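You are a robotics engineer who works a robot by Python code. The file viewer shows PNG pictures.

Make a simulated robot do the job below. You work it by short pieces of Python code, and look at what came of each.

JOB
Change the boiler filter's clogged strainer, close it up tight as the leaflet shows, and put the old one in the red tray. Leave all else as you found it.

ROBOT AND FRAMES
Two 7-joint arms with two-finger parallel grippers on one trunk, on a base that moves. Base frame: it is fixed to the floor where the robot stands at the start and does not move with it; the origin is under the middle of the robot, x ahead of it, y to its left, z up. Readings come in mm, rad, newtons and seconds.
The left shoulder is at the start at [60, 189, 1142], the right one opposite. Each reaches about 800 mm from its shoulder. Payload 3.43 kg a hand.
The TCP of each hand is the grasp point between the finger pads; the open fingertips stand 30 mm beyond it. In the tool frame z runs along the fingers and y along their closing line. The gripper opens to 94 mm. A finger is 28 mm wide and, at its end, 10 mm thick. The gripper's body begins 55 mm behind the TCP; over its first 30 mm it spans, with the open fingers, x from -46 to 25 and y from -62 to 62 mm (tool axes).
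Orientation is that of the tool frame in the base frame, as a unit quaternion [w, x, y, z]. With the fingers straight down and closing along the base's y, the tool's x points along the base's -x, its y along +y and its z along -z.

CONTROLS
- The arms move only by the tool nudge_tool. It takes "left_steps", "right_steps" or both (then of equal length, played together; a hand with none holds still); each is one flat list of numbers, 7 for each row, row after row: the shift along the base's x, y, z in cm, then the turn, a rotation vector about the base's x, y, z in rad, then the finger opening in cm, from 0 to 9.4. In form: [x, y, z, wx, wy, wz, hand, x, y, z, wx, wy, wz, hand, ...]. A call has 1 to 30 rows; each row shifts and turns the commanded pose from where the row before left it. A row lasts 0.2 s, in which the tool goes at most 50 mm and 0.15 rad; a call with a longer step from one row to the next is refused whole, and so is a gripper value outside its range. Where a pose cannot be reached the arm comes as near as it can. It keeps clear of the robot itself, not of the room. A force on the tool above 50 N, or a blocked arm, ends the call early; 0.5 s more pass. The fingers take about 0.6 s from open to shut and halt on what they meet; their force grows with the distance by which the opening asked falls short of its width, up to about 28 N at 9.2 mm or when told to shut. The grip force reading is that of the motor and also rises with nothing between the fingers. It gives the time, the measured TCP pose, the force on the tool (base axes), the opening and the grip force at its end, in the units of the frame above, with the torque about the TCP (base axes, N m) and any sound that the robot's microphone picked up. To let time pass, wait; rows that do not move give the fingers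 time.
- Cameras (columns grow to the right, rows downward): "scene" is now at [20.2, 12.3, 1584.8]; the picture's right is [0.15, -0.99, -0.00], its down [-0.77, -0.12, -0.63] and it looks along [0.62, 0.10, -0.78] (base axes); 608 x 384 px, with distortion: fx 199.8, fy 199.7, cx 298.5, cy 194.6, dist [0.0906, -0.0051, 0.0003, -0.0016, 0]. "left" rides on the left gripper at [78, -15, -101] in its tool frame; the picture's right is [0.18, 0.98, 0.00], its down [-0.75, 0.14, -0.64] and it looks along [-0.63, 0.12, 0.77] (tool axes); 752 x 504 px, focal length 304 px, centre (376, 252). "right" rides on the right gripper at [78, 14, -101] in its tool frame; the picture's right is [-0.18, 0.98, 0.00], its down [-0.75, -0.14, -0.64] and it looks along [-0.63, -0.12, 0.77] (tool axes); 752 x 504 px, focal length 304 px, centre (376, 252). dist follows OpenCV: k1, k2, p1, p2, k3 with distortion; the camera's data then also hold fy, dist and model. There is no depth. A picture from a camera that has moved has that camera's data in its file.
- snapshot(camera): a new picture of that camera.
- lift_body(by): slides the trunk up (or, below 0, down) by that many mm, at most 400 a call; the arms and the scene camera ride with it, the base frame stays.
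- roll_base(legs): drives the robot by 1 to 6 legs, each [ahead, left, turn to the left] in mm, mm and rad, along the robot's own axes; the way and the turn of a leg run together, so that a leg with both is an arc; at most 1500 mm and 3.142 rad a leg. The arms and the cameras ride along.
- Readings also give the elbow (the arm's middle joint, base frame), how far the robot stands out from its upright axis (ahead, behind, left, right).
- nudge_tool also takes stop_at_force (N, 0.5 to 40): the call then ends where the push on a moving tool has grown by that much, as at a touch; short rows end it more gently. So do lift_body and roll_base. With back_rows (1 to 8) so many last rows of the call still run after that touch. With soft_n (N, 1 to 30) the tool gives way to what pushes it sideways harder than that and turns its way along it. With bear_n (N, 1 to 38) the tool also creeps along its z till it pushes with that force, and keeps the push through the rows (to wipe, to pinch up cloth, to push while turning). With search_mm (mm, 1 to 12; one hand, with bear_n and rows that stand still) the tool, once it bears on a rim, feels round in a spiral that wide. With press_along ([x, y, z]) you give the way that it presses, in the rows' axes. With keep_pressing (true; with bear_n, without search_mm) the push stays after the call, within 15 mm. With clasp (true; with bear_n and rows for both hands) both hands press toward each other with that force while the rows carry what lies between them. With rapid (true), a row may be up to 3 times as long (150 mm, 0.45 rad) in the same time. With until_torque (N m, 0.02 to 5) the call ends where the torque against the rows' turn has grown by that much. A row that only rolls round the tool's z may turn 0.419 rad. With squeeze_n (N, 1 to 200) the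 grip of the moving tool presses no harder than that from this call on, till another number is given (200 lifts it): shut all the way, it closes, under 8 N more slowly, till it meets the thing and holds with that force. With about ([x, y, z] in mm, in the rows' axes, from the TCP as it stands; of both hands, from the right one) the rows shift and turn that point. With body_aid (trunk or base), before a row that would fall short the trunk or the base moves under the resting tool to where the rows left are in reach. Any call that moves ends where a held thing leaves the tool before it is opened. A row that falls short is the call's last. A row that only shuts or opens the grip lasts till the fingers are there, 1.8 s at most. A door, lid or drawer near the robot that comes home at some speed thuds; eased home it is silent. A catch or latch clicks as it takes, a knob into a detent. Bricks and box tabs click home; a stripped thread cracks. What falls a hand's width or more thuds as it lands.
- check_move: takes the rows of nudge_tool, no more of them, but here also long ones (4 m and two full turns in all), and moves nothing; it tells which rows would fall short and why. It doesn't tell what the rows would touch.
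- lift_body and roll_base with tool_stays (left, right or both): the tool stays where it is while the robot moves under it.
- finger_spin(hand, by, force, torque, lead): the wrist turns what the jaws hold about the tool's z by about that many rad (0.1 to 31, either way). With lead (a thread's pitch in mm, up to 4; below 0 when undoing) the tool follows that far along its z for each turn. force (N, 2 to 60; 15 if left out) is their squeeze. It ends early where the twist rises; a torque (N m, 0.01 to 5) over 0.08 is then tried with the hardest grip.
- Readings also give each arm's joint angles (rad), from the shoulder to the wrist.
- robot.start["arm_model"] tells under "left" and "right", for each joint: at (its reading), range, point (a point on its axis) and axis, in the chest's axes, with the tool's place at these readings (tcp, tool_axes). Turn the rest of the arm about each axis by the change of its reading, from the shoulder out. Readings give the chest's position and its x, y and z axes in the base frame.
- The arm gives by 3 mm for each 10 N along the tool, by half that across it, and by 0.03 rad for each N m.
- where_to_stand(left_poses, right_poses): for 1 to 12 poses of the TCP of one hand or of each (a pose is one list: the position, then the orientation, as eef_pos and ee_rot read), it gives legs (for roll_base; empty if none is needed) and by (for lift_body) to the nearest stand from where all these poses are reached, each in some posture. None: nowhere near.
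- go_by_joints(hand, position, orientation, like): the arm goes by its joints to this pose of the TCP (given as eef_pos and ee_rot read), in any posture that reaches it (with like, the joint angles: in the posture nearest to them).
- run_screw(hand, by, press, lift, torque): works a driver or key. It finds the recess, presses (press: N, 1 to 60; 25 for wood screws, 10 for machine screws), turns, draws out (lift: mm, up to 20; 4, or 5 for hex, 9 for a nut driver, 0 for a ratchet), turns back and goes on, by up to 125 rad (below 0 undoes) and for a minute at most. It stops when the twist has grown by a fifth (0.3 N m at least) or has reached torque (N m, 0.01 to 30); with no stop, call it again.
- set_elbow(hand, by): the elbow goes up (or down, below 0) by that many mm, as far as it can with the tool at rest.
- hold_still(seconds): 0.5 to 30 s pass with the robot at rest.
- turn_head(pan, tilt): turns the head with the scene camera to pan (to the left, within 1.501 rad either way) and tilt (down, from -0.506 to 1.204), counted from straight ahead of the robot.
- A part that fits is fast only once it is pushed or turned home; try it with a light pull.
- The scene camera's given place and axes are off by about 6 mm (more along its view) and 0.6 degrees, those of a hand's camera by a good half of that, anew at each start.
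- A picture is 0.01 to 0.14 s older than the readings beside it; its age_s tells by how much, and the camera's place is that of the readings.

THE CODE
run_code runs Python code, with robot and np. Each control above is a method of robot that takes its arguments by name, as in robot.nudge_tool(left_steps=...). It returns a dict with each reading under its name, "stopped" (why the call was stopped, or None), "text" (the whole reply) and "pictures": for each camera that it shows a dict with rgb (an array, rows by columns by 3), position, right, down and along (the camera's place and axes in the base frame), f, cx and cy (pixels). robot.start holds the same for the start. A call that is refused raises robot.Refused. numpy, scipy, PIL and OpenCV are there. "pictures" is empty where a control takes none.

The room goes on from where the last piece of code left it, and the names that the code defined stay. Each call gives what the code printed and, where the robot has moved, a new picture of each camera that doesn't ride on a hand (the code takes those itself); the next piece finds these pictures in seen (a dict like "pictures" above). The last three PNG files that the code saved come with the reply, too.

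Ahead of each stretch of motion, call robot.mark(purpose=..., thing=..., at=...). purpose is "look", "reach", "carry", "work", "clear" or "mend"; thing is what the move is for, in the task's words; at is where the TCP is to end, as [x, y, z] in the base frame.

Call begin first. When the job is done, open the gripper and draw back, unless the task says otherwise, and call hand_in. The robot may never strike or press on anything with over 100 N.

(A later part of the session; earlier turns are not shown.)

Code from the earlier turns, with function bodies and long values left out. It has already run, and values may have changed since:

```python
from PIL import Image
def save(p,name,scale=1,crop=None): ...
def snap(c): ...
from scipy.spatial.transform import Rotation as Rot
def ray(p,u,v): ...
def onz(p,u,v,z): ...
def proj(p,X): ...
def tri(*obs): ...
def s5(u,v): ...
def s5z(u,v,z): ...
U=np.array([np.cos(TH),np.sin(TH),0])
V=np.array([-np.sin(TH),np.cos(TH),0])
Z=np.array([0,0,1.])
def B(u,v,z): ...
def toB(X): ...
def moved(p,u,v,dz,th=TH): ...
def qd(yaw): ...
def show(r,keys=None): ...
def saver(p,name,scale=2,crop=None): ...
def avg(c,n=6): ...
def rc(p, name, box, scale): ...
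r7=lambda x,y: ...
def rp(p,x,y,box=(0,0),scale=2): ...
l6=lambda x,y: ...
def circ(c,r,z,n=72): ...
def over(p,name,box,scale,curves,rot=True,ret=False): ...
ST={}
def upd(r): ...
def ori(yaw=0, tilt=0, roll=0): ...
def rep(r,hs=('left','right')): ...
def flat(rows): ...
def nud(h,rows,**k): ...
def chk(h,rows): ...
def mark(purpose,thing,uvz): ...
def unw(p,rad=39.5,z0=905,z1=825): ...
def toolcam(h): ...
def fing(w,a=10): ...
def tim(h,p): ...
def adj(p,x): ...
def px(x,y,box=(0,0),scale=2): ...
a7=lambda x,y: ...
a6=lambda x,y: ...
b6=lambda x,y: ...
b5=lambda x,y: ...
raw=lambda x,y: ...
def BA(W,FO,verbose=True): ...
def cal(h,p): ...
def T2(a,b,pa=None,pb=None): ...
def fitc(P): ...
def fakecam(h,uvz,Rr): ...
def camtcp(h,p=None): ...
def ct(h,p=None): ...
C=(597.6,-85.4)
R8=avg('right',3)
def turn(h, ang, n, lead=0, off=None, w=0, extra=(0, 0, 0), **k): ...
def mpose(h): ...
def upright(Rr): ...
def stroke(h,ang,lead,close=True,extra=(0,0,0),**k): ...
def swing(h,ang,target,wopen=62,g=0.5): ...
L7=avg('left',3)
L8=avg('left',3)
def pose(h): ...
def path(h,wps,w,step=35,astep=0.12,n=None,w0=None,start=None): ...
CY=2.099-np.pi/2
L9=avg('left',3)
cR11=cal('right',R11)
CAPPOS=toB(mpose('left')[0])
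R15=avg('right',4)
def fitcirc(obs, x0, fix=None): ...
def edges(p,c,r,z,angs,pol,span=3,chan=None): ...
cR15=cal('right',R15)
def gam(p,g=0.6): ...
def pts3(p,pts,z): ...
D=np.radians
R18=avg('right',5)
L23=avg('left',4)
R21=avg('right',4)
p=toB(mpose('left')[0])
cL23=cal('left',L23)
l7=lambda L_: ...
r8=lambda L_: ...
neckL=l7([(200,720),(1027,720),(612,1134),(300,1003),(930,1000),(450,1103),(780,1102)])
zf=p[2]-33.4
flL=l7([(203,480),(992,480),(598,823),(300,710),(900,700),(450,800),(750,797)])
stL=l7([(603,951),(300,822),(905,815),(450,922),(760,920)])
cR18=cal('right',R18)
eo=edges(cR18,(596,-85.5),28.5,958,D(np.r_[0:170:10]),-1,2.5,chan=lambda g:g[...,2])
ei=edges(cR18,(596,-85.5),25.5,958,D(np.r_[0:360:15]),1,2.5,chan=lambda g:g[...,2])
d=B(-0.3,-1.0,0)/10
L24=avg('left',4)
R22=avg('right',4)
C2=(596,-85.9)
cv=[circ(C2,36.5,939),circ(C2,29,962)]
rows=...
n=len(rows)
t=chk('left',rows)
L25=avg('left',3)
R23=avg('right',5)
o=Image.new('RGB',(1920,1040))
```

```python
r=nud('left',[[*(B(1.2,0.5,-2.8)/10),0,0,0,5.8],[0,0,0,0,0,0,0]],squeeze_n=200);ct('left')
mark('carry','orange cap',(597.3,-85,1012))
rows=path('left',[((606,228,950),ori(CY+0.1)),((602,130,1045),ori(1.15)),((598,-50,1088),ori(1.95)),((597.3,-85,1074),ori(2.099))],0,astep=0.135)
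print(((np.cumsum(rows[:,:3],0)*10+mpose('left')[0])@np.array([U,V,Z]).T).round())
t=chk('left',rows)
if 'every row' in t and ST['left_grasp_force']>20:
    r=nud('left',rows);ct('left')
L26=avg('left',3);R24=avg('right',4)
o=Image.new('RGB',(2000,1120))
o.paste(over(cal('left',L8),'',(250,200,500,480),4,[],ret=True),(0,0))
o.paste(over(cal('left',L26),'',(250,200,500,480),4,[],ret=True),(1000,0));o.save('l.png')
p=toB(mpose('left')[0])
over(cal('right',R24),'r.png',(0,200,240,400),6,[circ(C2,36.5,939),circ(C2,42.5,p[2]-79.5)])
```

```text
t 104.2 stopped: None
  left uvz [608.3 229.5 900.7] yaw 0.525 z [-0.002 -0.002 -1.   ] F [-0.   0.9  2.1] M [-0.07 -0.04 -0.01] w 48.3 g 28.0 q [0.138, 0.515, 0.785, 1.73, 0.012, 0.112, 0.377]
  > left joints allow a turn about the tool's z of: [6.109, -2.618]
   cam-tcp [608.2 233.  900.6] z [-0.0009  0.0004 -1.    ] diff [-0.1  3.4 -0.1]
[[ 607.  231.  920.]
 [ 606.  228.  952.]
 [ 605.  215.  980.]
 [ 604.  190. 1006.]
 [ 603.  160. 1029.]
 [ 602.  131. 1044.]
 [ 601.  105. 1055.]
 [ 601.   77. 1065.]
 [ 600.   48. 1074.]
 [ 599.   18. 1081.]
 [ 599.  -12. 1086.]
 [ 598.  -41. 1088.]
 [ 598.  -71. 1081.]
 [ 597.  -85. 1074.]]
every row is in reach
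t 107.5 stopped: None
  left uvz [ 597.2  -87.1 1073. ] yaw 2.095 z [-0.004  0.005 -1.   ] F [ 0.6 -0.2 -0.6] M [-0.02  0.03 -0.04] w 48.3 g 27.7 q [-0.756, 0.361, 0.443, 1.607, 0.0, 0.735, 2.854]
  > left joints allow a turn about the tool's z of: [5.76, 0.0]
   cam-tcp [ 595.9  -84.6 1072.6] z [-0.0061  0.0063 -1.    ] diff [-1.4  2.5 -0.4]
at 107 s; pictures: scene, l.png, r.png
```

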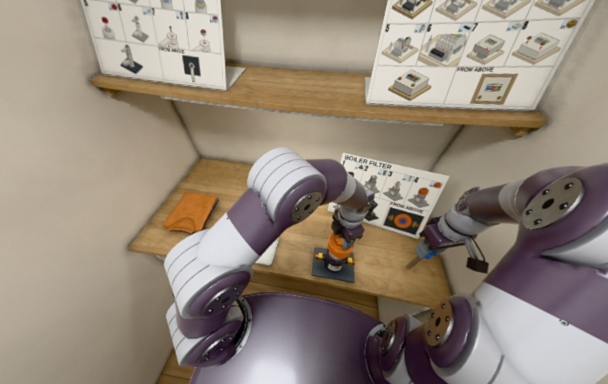

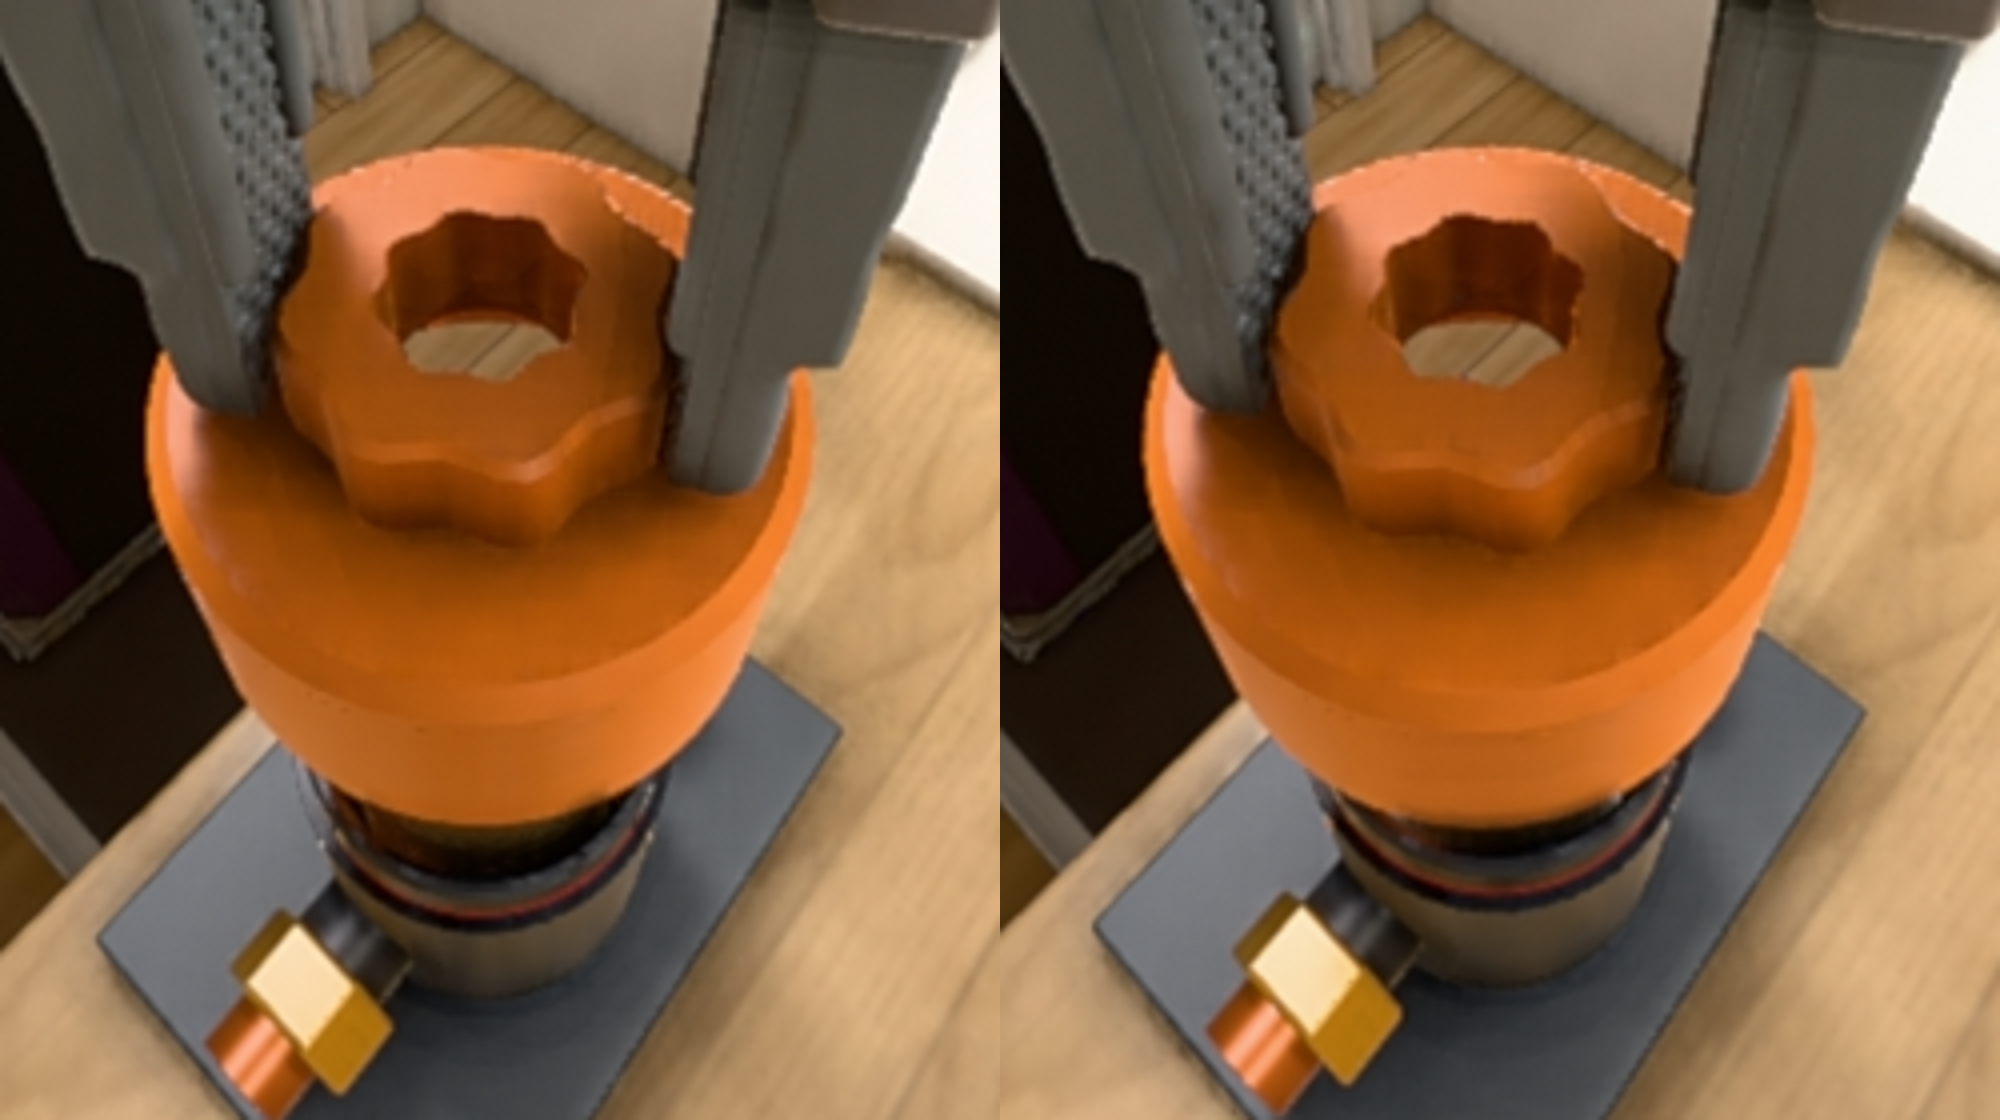

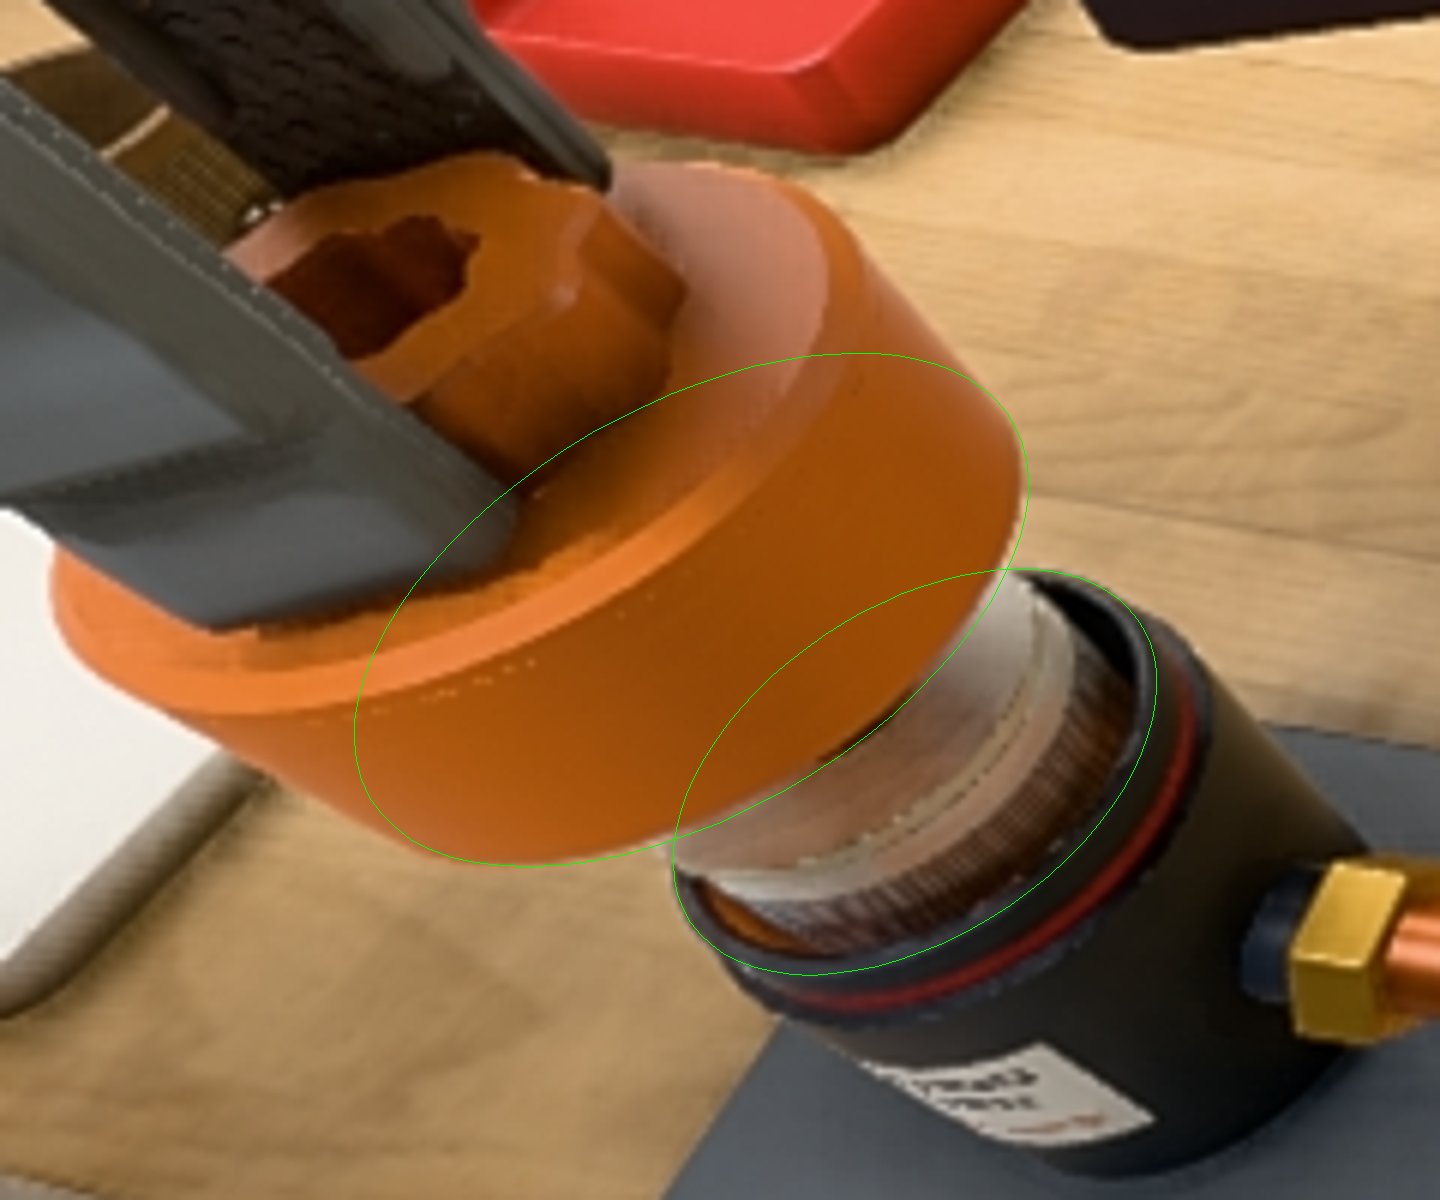

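```python
p,Rr=mpose('left');t=upright(Rr)*0.7;d=(B(597.1,-84.9,0)-p)/10
r=nud('left',[[d[0],d[1],-0.9,t[0],t[1],0,0],[0,0,-1.3,0,0,0,0],[0,0,-1.1,0,0,0,0],[0,0,-0.6,0,0,0,0]]);ct('left')
L27=avg('left',2)
r=nud('left',[[0,0,-0.35,0,0,0,0]]*8,stop_at_force=5);ct('left')
L28=avg('left',3);R25=avg('right',4)
o=Image.new('RGB',(2000,1000))
o.paste(over(cal('left',L7),'',(250,200,500,450),4,[],ret=True),(0,0))
o.paste(over(cal('left',L28),'',(250,200,500,450),4,[],ret=True),(1000,0));o.save('l.png')
over(cal('right',R25),'r.png',(40,230,300,440),4,[circ(C,42.5,922)])
```

```text
t 108.8 stopped: None
  left uvz [ 597.7  -84.9 1033.6] yaw 2.097 z [ 0.002 -0.001 -1.   ] F [-0.2  0.3 -1. ] M [-0.04 -0.01 -0.01] w 48.3 g 28.1 q [-0.754, 0.421, 0.494, 1.602, -0.002, 0.621, 2.854]
  > left joints allow a turn about the tool's z of: [5.76, 0.0]
   cam-tcp [ 596.   -83.4 1033.2] z [ 0.0027 -0.0003 -1.    ] diff [-1.7  1.5 -0.4]
t 111.0 stopped: stopped in row 8 (left hand): the force on the tool changed by as much as was asked; the commanded pose now lies on the row's line, as far along as the tool got
  left uvz [ 598.1  -84.9 1010.1] yaw 2.097 z [ 0.002 -0.001 -1.   ] F [-0.3  1.   0.1] M [ 0.02 -0.   -0.01] w 48.3 g 28.0 q [-0.754, 0.469, 0.518, 1.583, -0.002, 0.567, 2.854]
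  > left joints allow a turn about the tool's z of: [5.76, 0.0]
  > stopped in row 8 (left hand): the force on the tool changed by as much as was asked; the commanded pose now lies on the row's line, as far along as the tool got
   cam-tcp [ 596.8  -84.4 1009. ] z [ 0.0016  0.0017 -1.    ] diff [-1.4  0.5 -1.1]
at 111 s; pictures: scene, l.png, r.png
```

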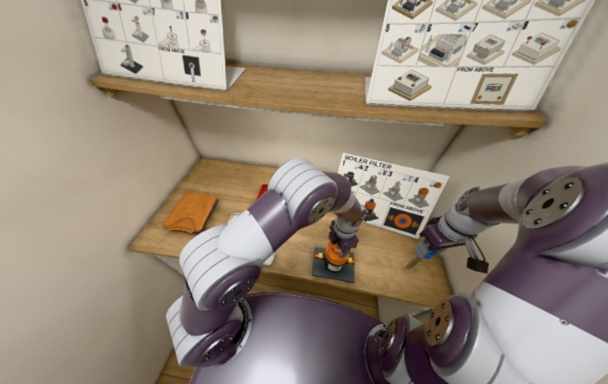

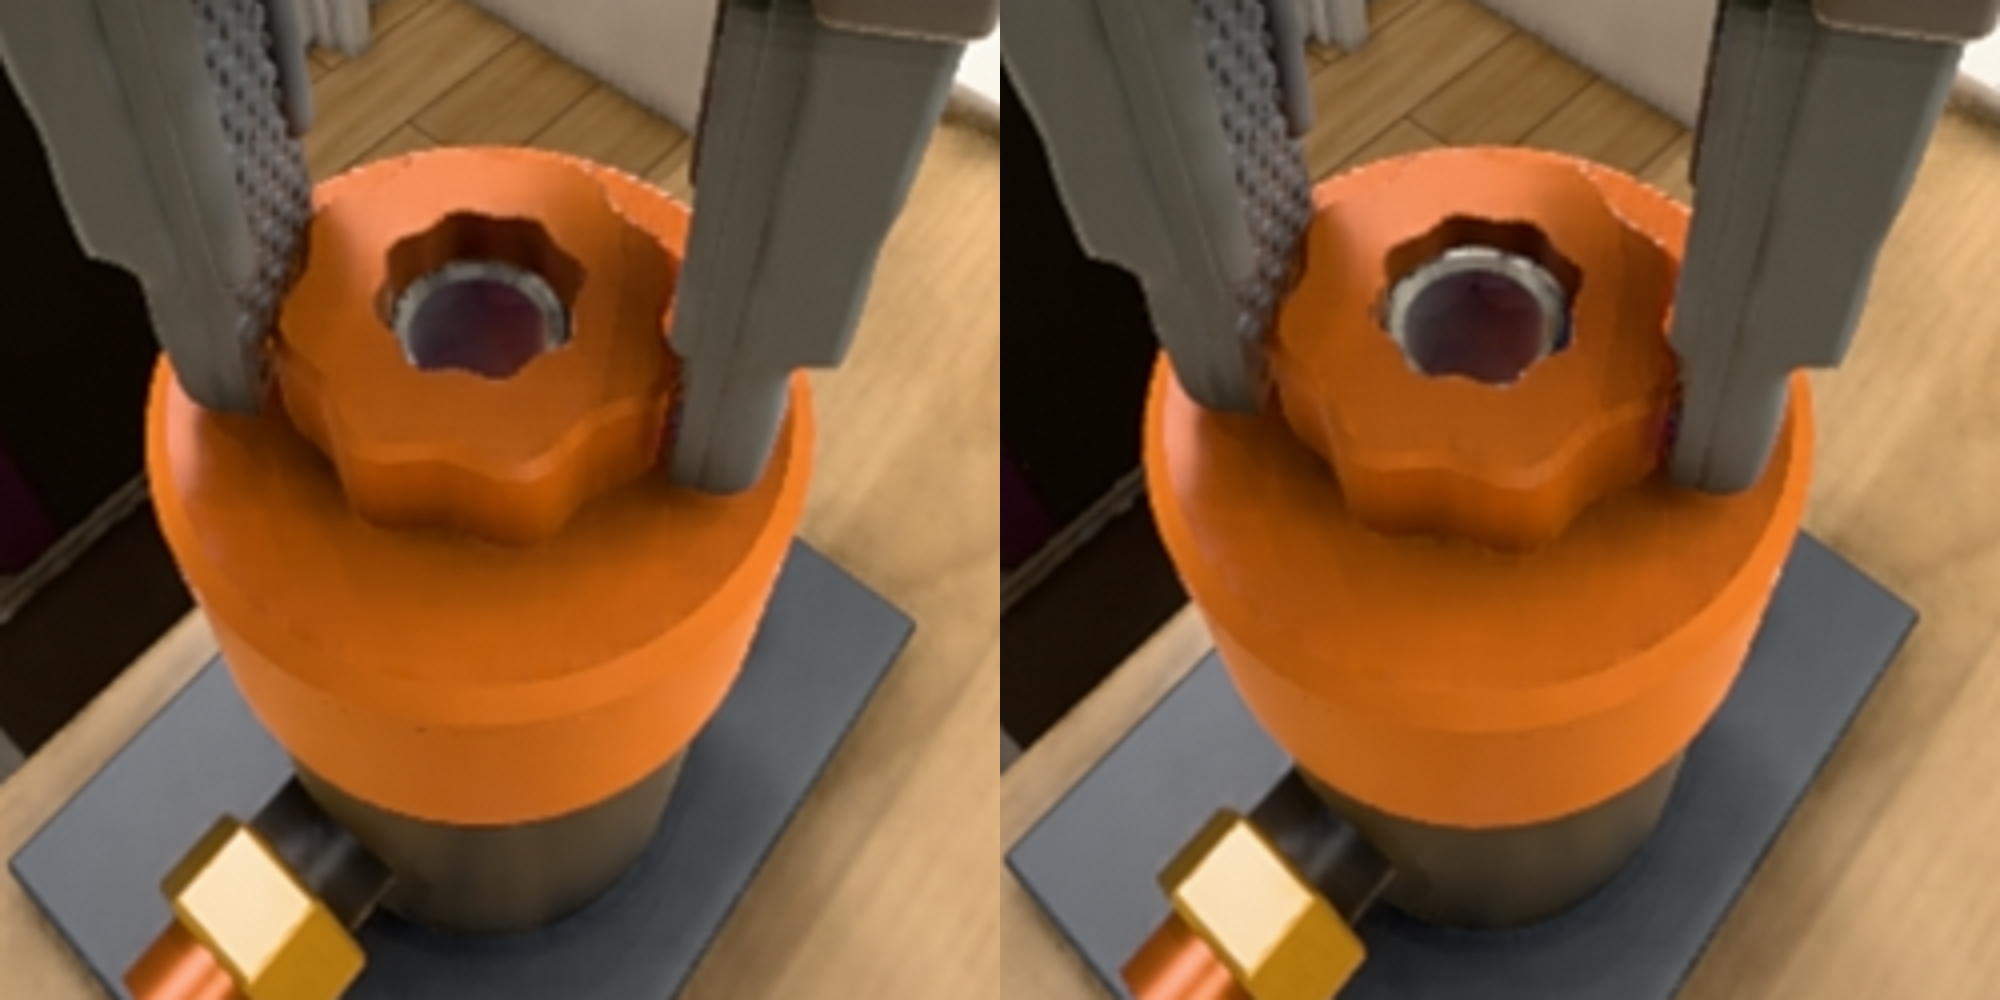

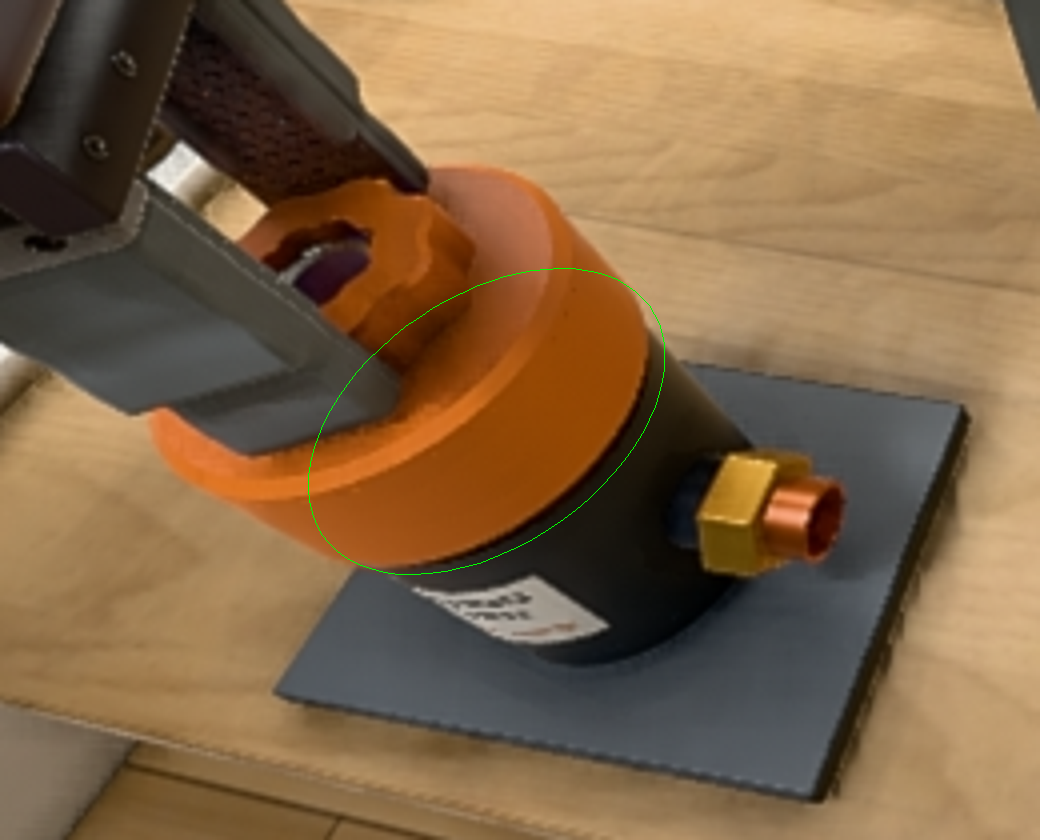

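```python
mark('work','screw the orange cap on',(597.3,-85,1002))
rows=stroke('left',-5.498,3.2,close=False);rows[0,2]-=0.12
r=nud('left',rows,until_torque=0.4);ct('left')
L29=avg('left',3);R26=avg('right',4)
over(cal('left',L29),'l.png',(250,200,500,450),4,[])
over(cal('right',R26),'r.png',(40,230,300,440),4,[circ(C,42.5,922)])
```

```text
t 114.8 stopped: None
  left uvz [ 599.   -85.4 1006.8] yaw 2.883 z [ 0.  0. -1.] F [ 0.9 -1.7  0.8] M [-0.08 -0.04  0.02] w 48.0 g 27.3 q [-0.752, 0.473, 0.529, 1.571, 0.002, 0.567, -2.646]
  > left joints allow a turn about the tool's z of: [0.349, -5.585]
   cam-tcp [ 597.1  -85.2 1005.5] z [-0.0022 -0.0005 -1.    ] diff [-2.   0.2 -1.3]
at 115 s; pictures: scene, l.png, r.png
```

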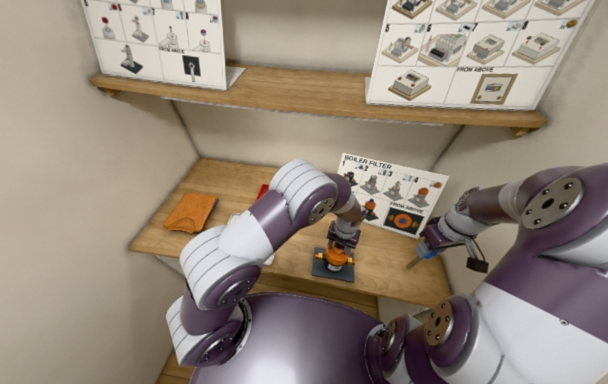

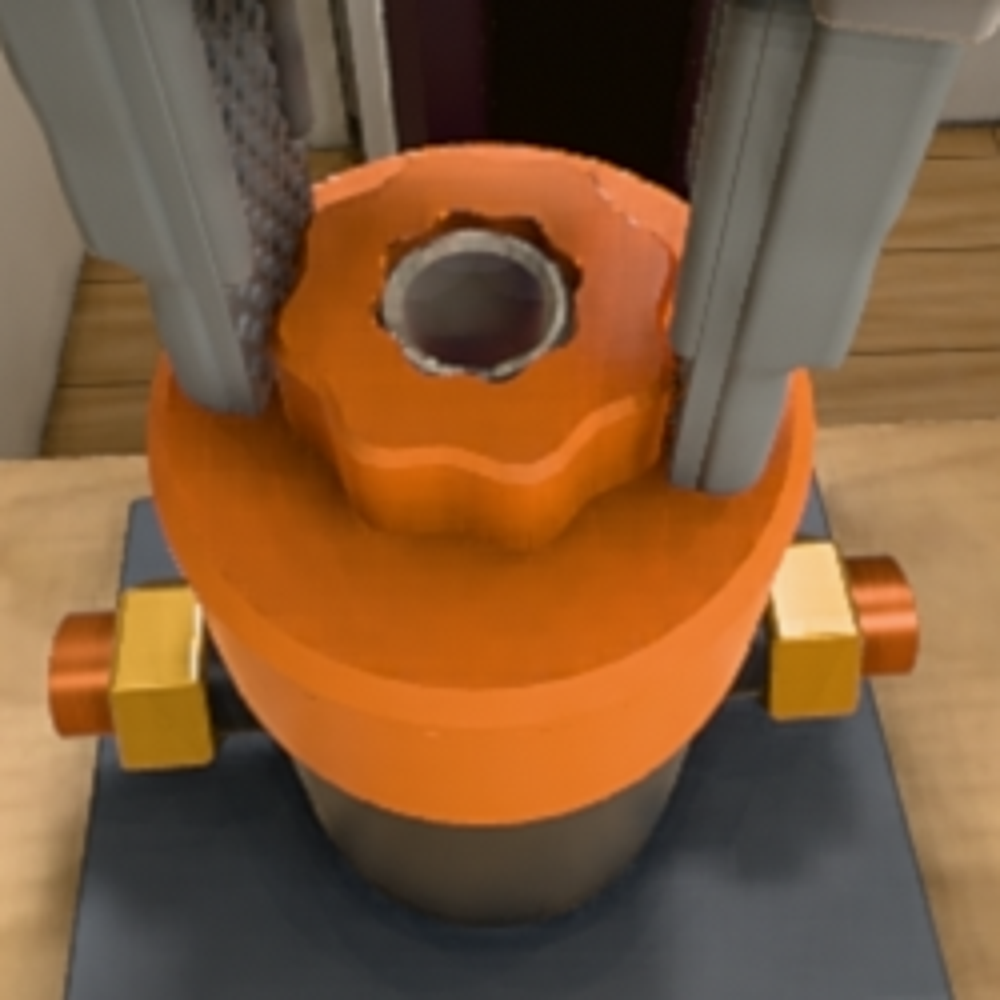

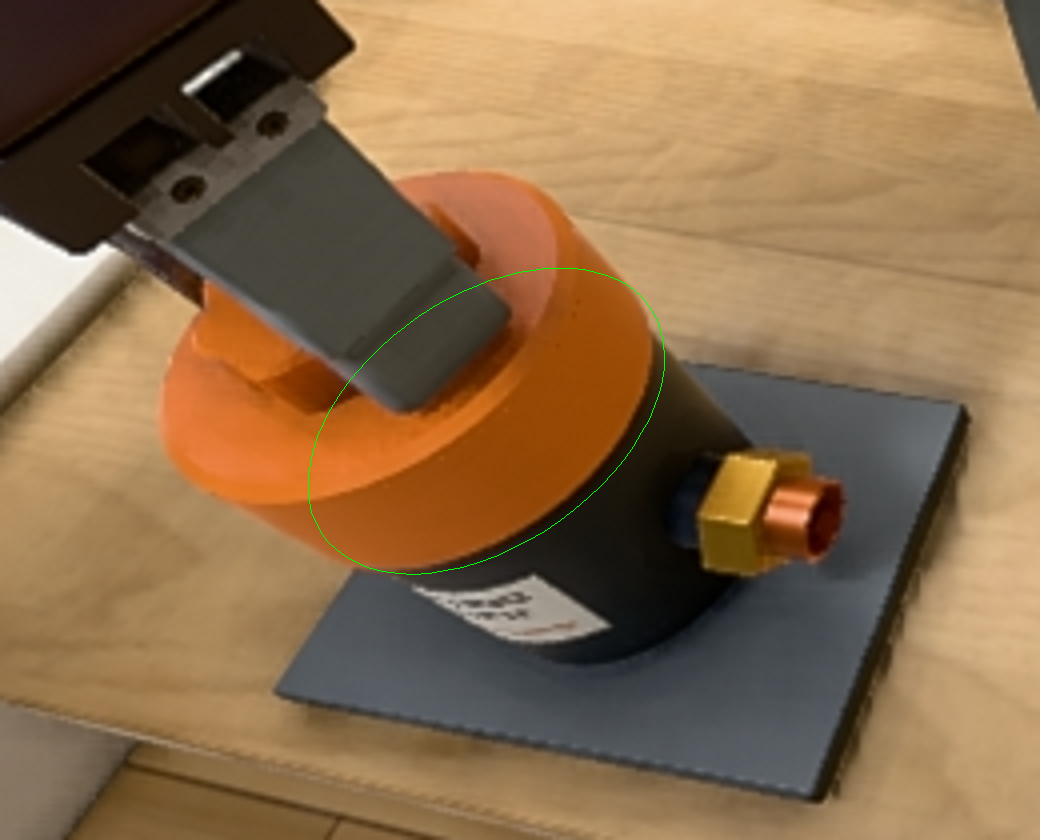

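```python
r=nud('left',swing('left',7*np.pi/4,(597.3,-85.2,1006)));ct('left')
r=nud('left',stroke('left',-5.498,3.4),until_torque=0.3);ct('left')
L30=avg('left',3);R27=avg('right',4)
over(cal('left',L30),'l.png',(250,200,500,450),4,[])
over(cal('right',R27),'r.png',(40,230,300,440),4,[circ(C,42.5,922)])
```

```text
t 118.6 stopped: None
  left uvz [ 596.5  -86.  1005. ] yaw 2.104 z [ 0.003  0.001 -1.   ] F [0.3 0.4 0.3] M [-0.04  0.01  0.03] w 62.4 g 0.1 q [-0.757, 0.471, 0.534, 1.571, -0.003, 0.56, 2.864]
  > left joints allow a turn about the tool's z of: [5.76, 0.0]
   cam-tcp [ 595.1  -85.  1005.1] z [ 0.0019  0.0012 -1.    ] diff [-1.4  1.   0.1]
t 122.9 stopped: None
  left uvz [ 598.2  -85.8 1002.4] yaw 2.885 z [ 0.002 -0.    -1.   ] F [ 3.9 -1.6  1.5] M [-0.02  0.02  0.08] w 47.0 g 28.1 q [-0.754, 0.476, 0.541, 1.562, -0.002, 0.56, -2.641]
  > left joints allow a turn about the tool's z of: [0.349, -5.585]
   cam-tcp [ 595.7  -84.3 1002.3] z [-0.0014  0.0001 -1.    ] diff [-2.5  1.5 -0.1]
at 123 s; pictures: scene, l.png, r.png
```

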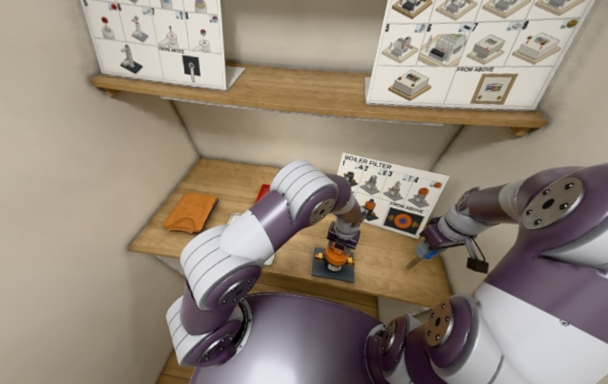

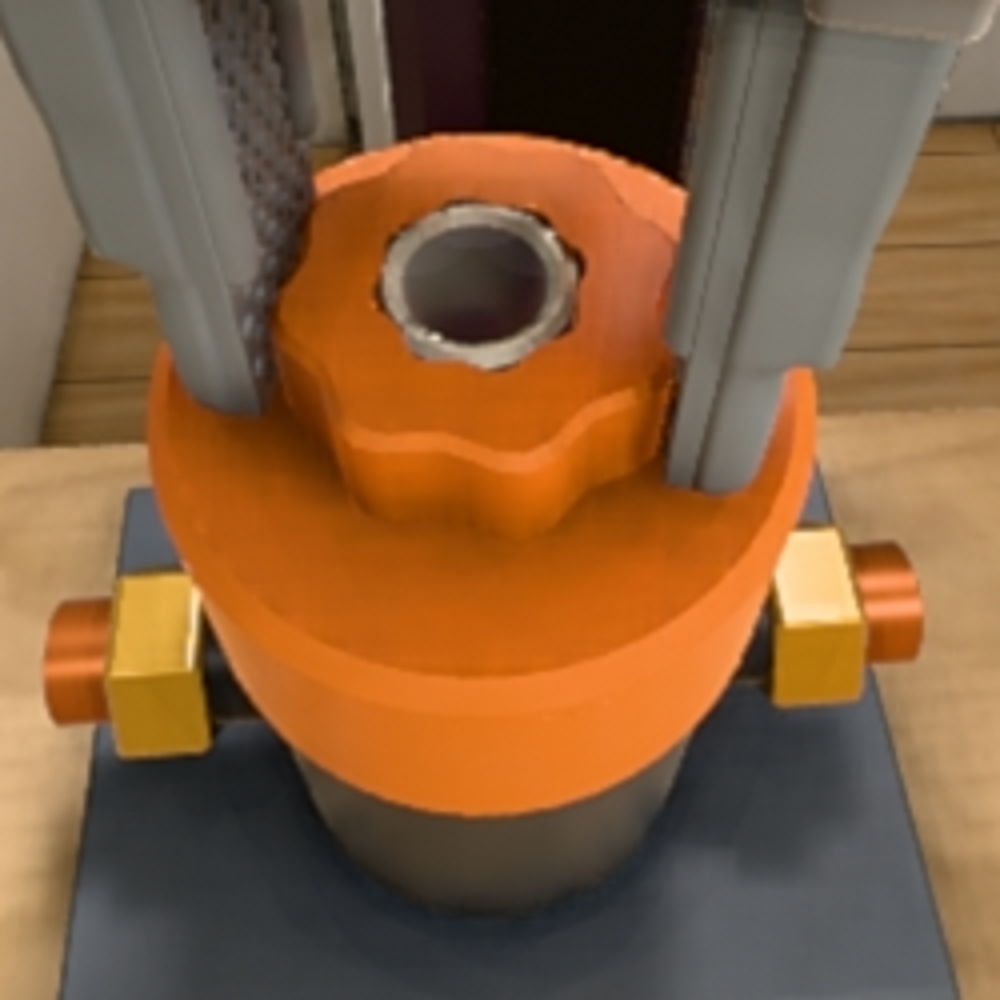

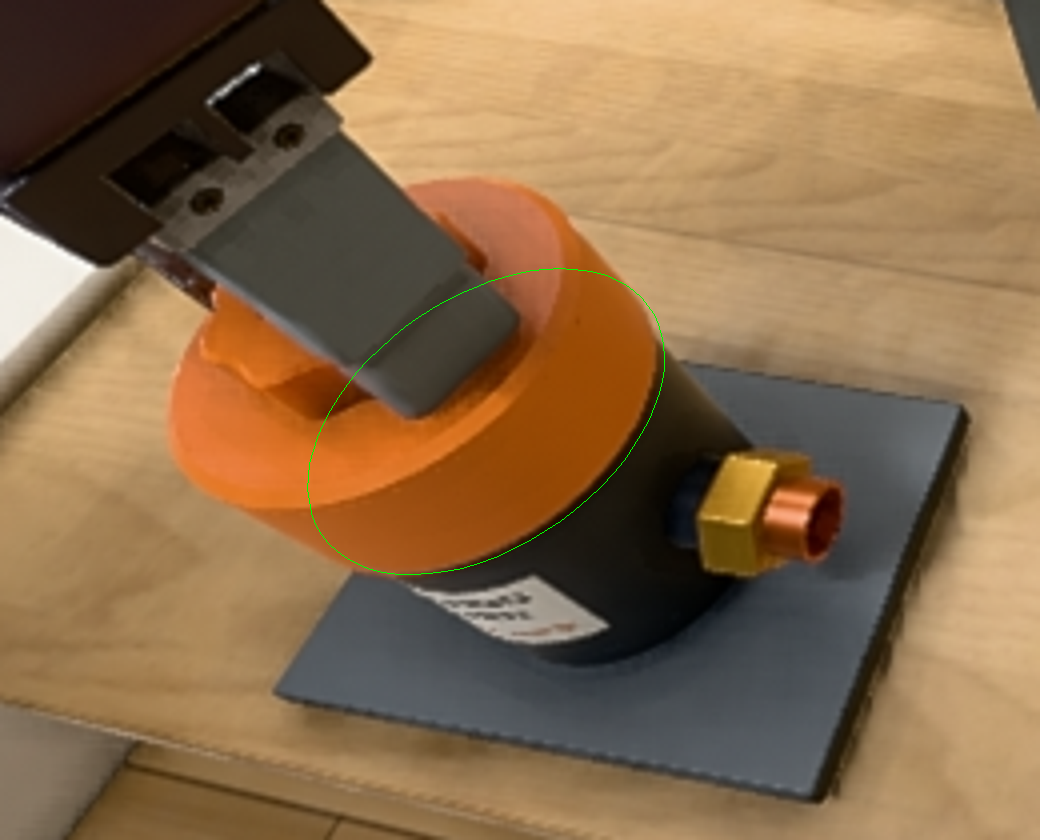

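```python
r=nud('left',swing('left',7*np.pi/4,(597.4,-85.3,1002.8)));ct('left')
A=[0.15,0.3,0.3,0.3,0.25,0.2]+[0.14]*22
rows=[[0,0,0,0,0,0,0]]+[[0,0,-3.3*a/(2*np.pi)/10,0,0,-a,0] for a in A]
r=nud('left',rows,until_torque=0.25);ct('left')
```

```text
t 127.1 stopped: None
  left uvz [ 598.   -85.6 1002.3] yaw 2.107 z [-0.003 -0.001 -1.   ] F [-0.  -0.6 -0.3] M [-0.01 -0.03  0.  ] w 62.1 g 0.0 q [-0.752, 0.476, 0.545, 1.557, 0.005, 0.564, 2.855]
  > left joints allow a turn about the tool's z of: [5.76, 0.0]
   cam-tcp [ 596.5  -85.6 1002.8] z [-0.0045 -0.0002 -1.    ] diff [-1.5 -0.   0.5]
t 133.8 stopped: stopped in row 29 (left hand): the torque grew by the amount asked; the commanded pose is now the measured one
  left uvz [ 598.3  -86.  1000.6] yaw -2.435 z [-0.002  0.001 -1.   ] F [-0.7  0.8  0.5] M [-0.03  0.01 -0.29] w 48.6 g 26.9 q [-0.752, 0.482, 0.548, 1.552, 0.002, 0.56, -1.684]
  > left joints allow a turn about the tool's z of: [1.222, -4.538]
  > stopped in row 29 (left hand): the torque grew by the amount asked; the commanded pose is now the measured one
   cam-tcp [596.6 -86.3 999. ] z [-0.0022  0.0006 -1.    ] diff [-1.8 -0.4 -1.6]
at 134 s; pictures: scene
```

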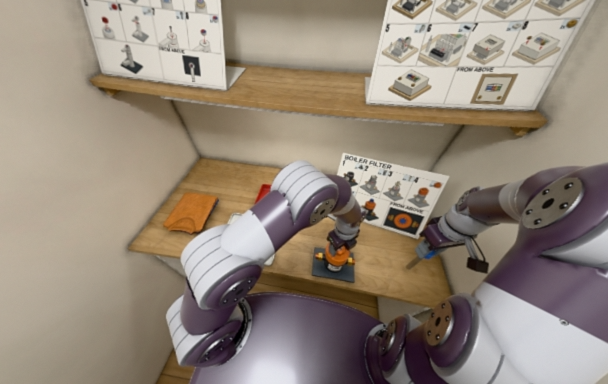

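```python
r=nud('left',[[0,0,0,0,0,-0.06,0]]*2+[[0,0,0,0,0,0,0]]*2)
for i in range(4):
    if ST['left_moment'][2]>0.55 or r['stopped']: break
    r=nud('left',[[0,0,0,0,0,-0.07,0]]+[[0,0,0,0,0,0,0]]*2)
L31=avg('left',3);R28=avg('right',4)
over(cal('left',L31),'l.png',(250,200,500,450),4,[])
o=Image.new('RGB',(2080,840))
o.paste(over(cal('right',R8),'',(40,230,300,440),4,[circ(C,42.5,922)],ret=True),(0,0))
o.paste(over(cal('right',R28),'',(40,230,300,440),4,[circ(C,42.5,922)],ret=True),(1040,0));o.save('r.png')
```

```text
t 134.7 stopped: None
  left uvz [ 598.3  -86.  1000.5] yaw -2.535 z [-0.002 -0.    -1.   ] F [0.4 1.3 2.3] M [-0.02 -0.02  0.39] w 48.2 g 27.2 q [-0.752, 0.482, 0.548, 1.55, 0.002, 0.562, -1.782]
  > left joints allow a turn about the tool's z of: [1.222, -4.712]
t 135.4 stopped: None
  left uvz [ 598.2  -86.1 1000.5] yaw -2.595 z [-0.002 -0.    -1.   ] F [-0.9  0.2  0.2] M [-0.02 -0.01  0.76] w 48.6 g 28.3 q [-0.752, 0.482, 0.548, 1.55, 0.002, 0.562, -1.841]
  > left joints allow a turn about the tool's z of: [1.047, -4.712]
at 135 s; pictures: scene, l.png
```

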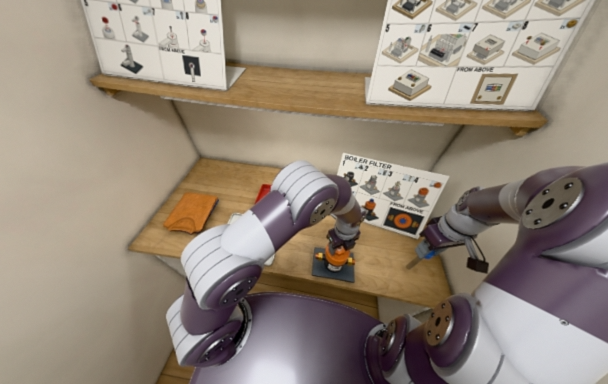

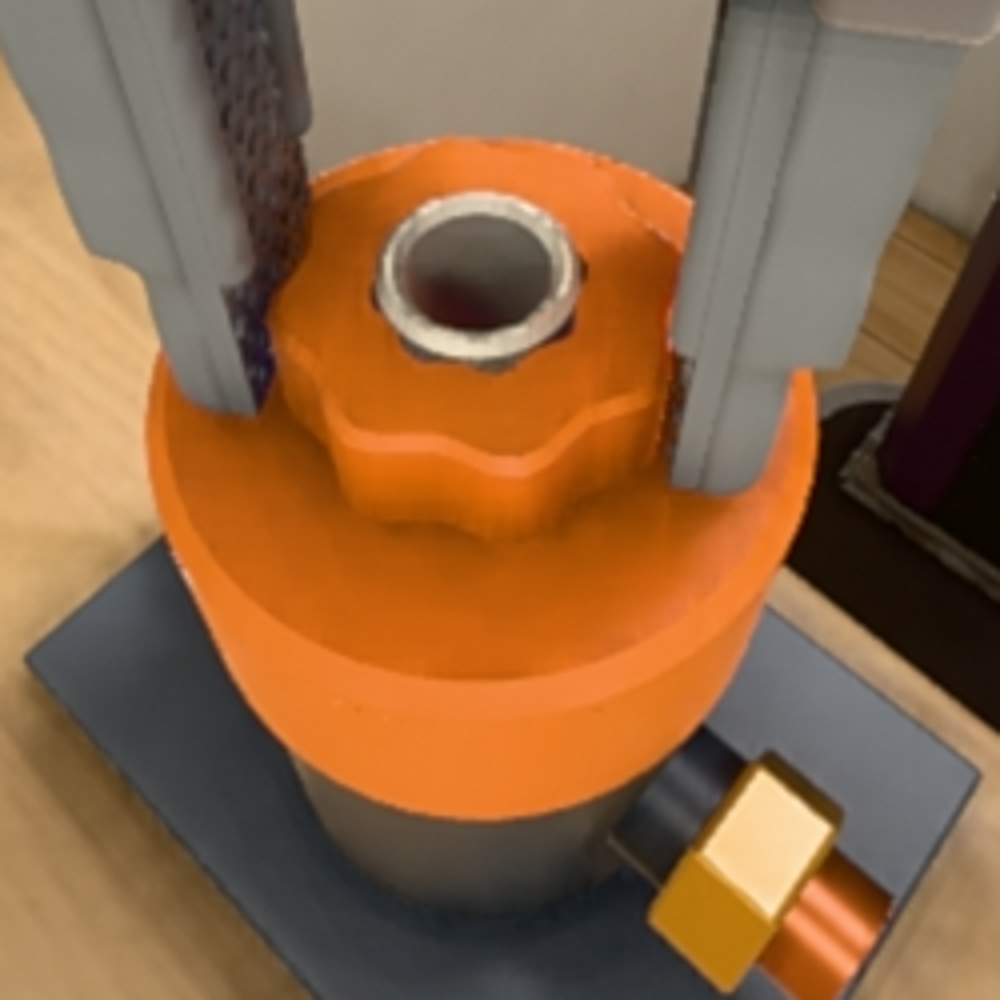

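```python
o=Image.new('RGB',(1560,630))
o.paste(over(cal('right',R8),'',(40,230,300,440),3,[circ(C,42.5,922)],ret=True),(0,0))
o.paste(over(cal('right',R28),'',(40,230,300,440),3,[circ(C,42.5,922)],ret=True),(780,0));o.save('s.png')
pl,Rl=mpose('left')
pre=np.array([[0,0,0.7,0,0,0.15,7.0],[0,0,1.2,0,0,0.35,7.4],[0,0,1.2,0,0,0.38,7.6],[0,0,0.8,0,0,0.3,7.6]])
st=(pl+Z*39,Rot.from_rotvec([0,0,pre[:,5].sum()])*Rl)
rl=np.vstack([pre,path('left',[((630,10,1045),ori(-0.95)),((700,195,1020),ori(-0.15)),((711.5,223.2,990),ori())],76,start=st,n=12)])
rr=path('right',[((585,-230,1160),ori(0.22)),((596,-105,1163),ori(0.03)),((597.5,-85,1151),ori())],0,n=10)
rr=np.vstack([np.zeros((len(rl)-len(rr),7)),rr])
a=(np.cumsum(rl[:,:3],0)*10+pl)@np.array([U,V,Z]).T;b=(np.cumsum(rr[:,:3],0)*10+mpose('right')[0])@np.array([U,V,Z]).T
print(np.hstack([a,b]).round())
print(robot.check_move(left_steps=flat(rl),right_steps=flat(rr))['text'])
```

```text
[[ 598.  -86. 1007.  575. -321. 1120.]
 [ 598.  -86. 1019.  575. -321. 1120.]
 [ 598.  -86. 1031.  575. -321. 1120.]
 [ 598.  -86. 1039.  575. -321. 1120.]
 [ 603.  -72. 1041.  575. -321. 1120.]
 [ 611.  -46. 1043.  575. -321. 1120.]
 [ 620.  -19. 1045.  577. -307. 1128.]
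 [ 629.    8. 1045.  580. -283. 1143.]
 [ 640.   37. 1044.  582. -257. 1154.]
 [ 651.   68. 1043.  585. -232. 1160.]
 [ 663.   99. 1040.  587. -205. 1161.]
 [ 674.  130. 1035.  590. -176. 1162.]
 [ 686.  159. 1029.  592. -148. 1163.]
 [ 697.  188. 1022.  595. -121. 1163.]
 [ 707.  213. 1004.  597.  -95. 1159.]
 [ 712.  223.  990.  598.  -85. 1151.]]
every row is in reach
at 135 s; pictures: scene, s.png
```

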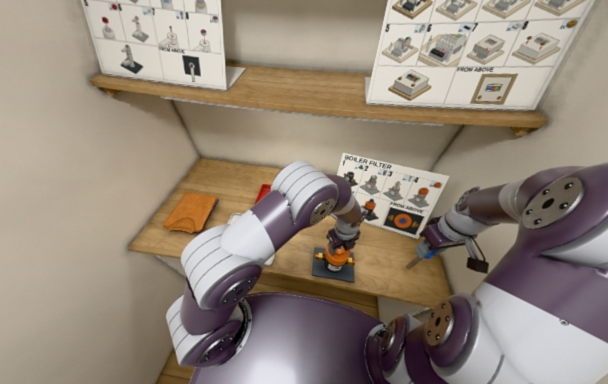

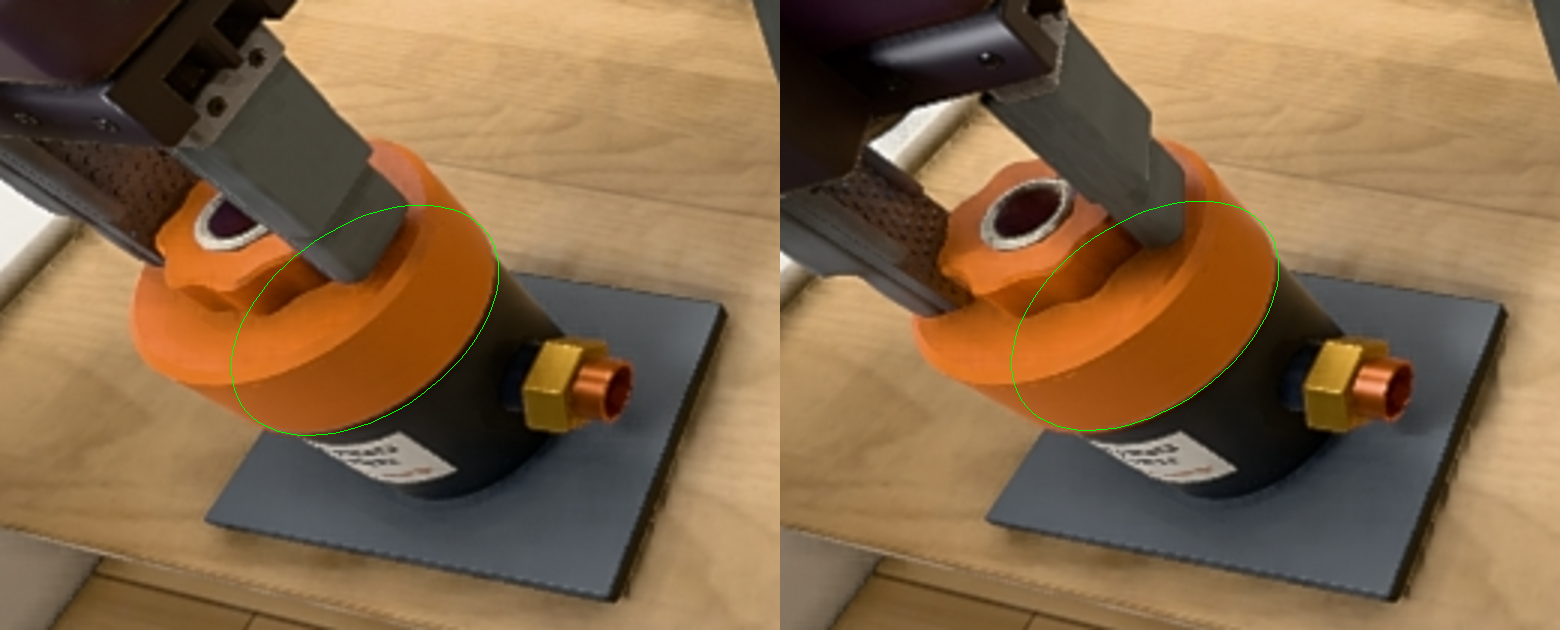

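```python
mark('clear','orange cap',(598,-86,1039))
r=nud('left',[[0,0,0,0,0,0,6.6]])
mark('carry','blue magnet rod',(597.5,-85,1151))
r=rep(robot.nudge_tool(left_steps=flat(rl),right_steps=flat(rr)));ct('right')
R29=avg('right',5);L32=avg('left',4)
p=toB(mpose('right')[0]);print(p)
cv=[circ(C2,9,988),circ(C2,11.5,988),circ(C2,7.5,p[2]-151)]
over(cal('right',R29),'r.png',(330,320,440,440),10,cv)
saver(L32,'l.png')
```

```text
t 136.0 stopped: None
  left uvz [598.2 -86.5 999.9] yaw -2.610 z [-0.002  0.002 -1.   ] F [-0.1  0.  -0.5] M [0.02 0.03 0.01] w 65.5 g 0.1 q [-0.752, 0.485, 0.546, 1.546, 0.002, 0.567, -1.859]
  > left joints allow a turn about the tool's z of: [1.047, -4.712]
Traceback (most recent call last):
  File "code61", line 5, in <module>
    r=rep(robot.nudge_tool(left_steps=flat(rl),right_steps=flat(rr)));ct('right')
          ~~~~~~~~~~~~~~~~^^^^^^^^^^^^^^^^^^^^^^^^^^^^^^^^^^^^^^^^^^
Refused: row 2 steps farther than a row can; nothing moved
at 136 s; pictures: scene
```

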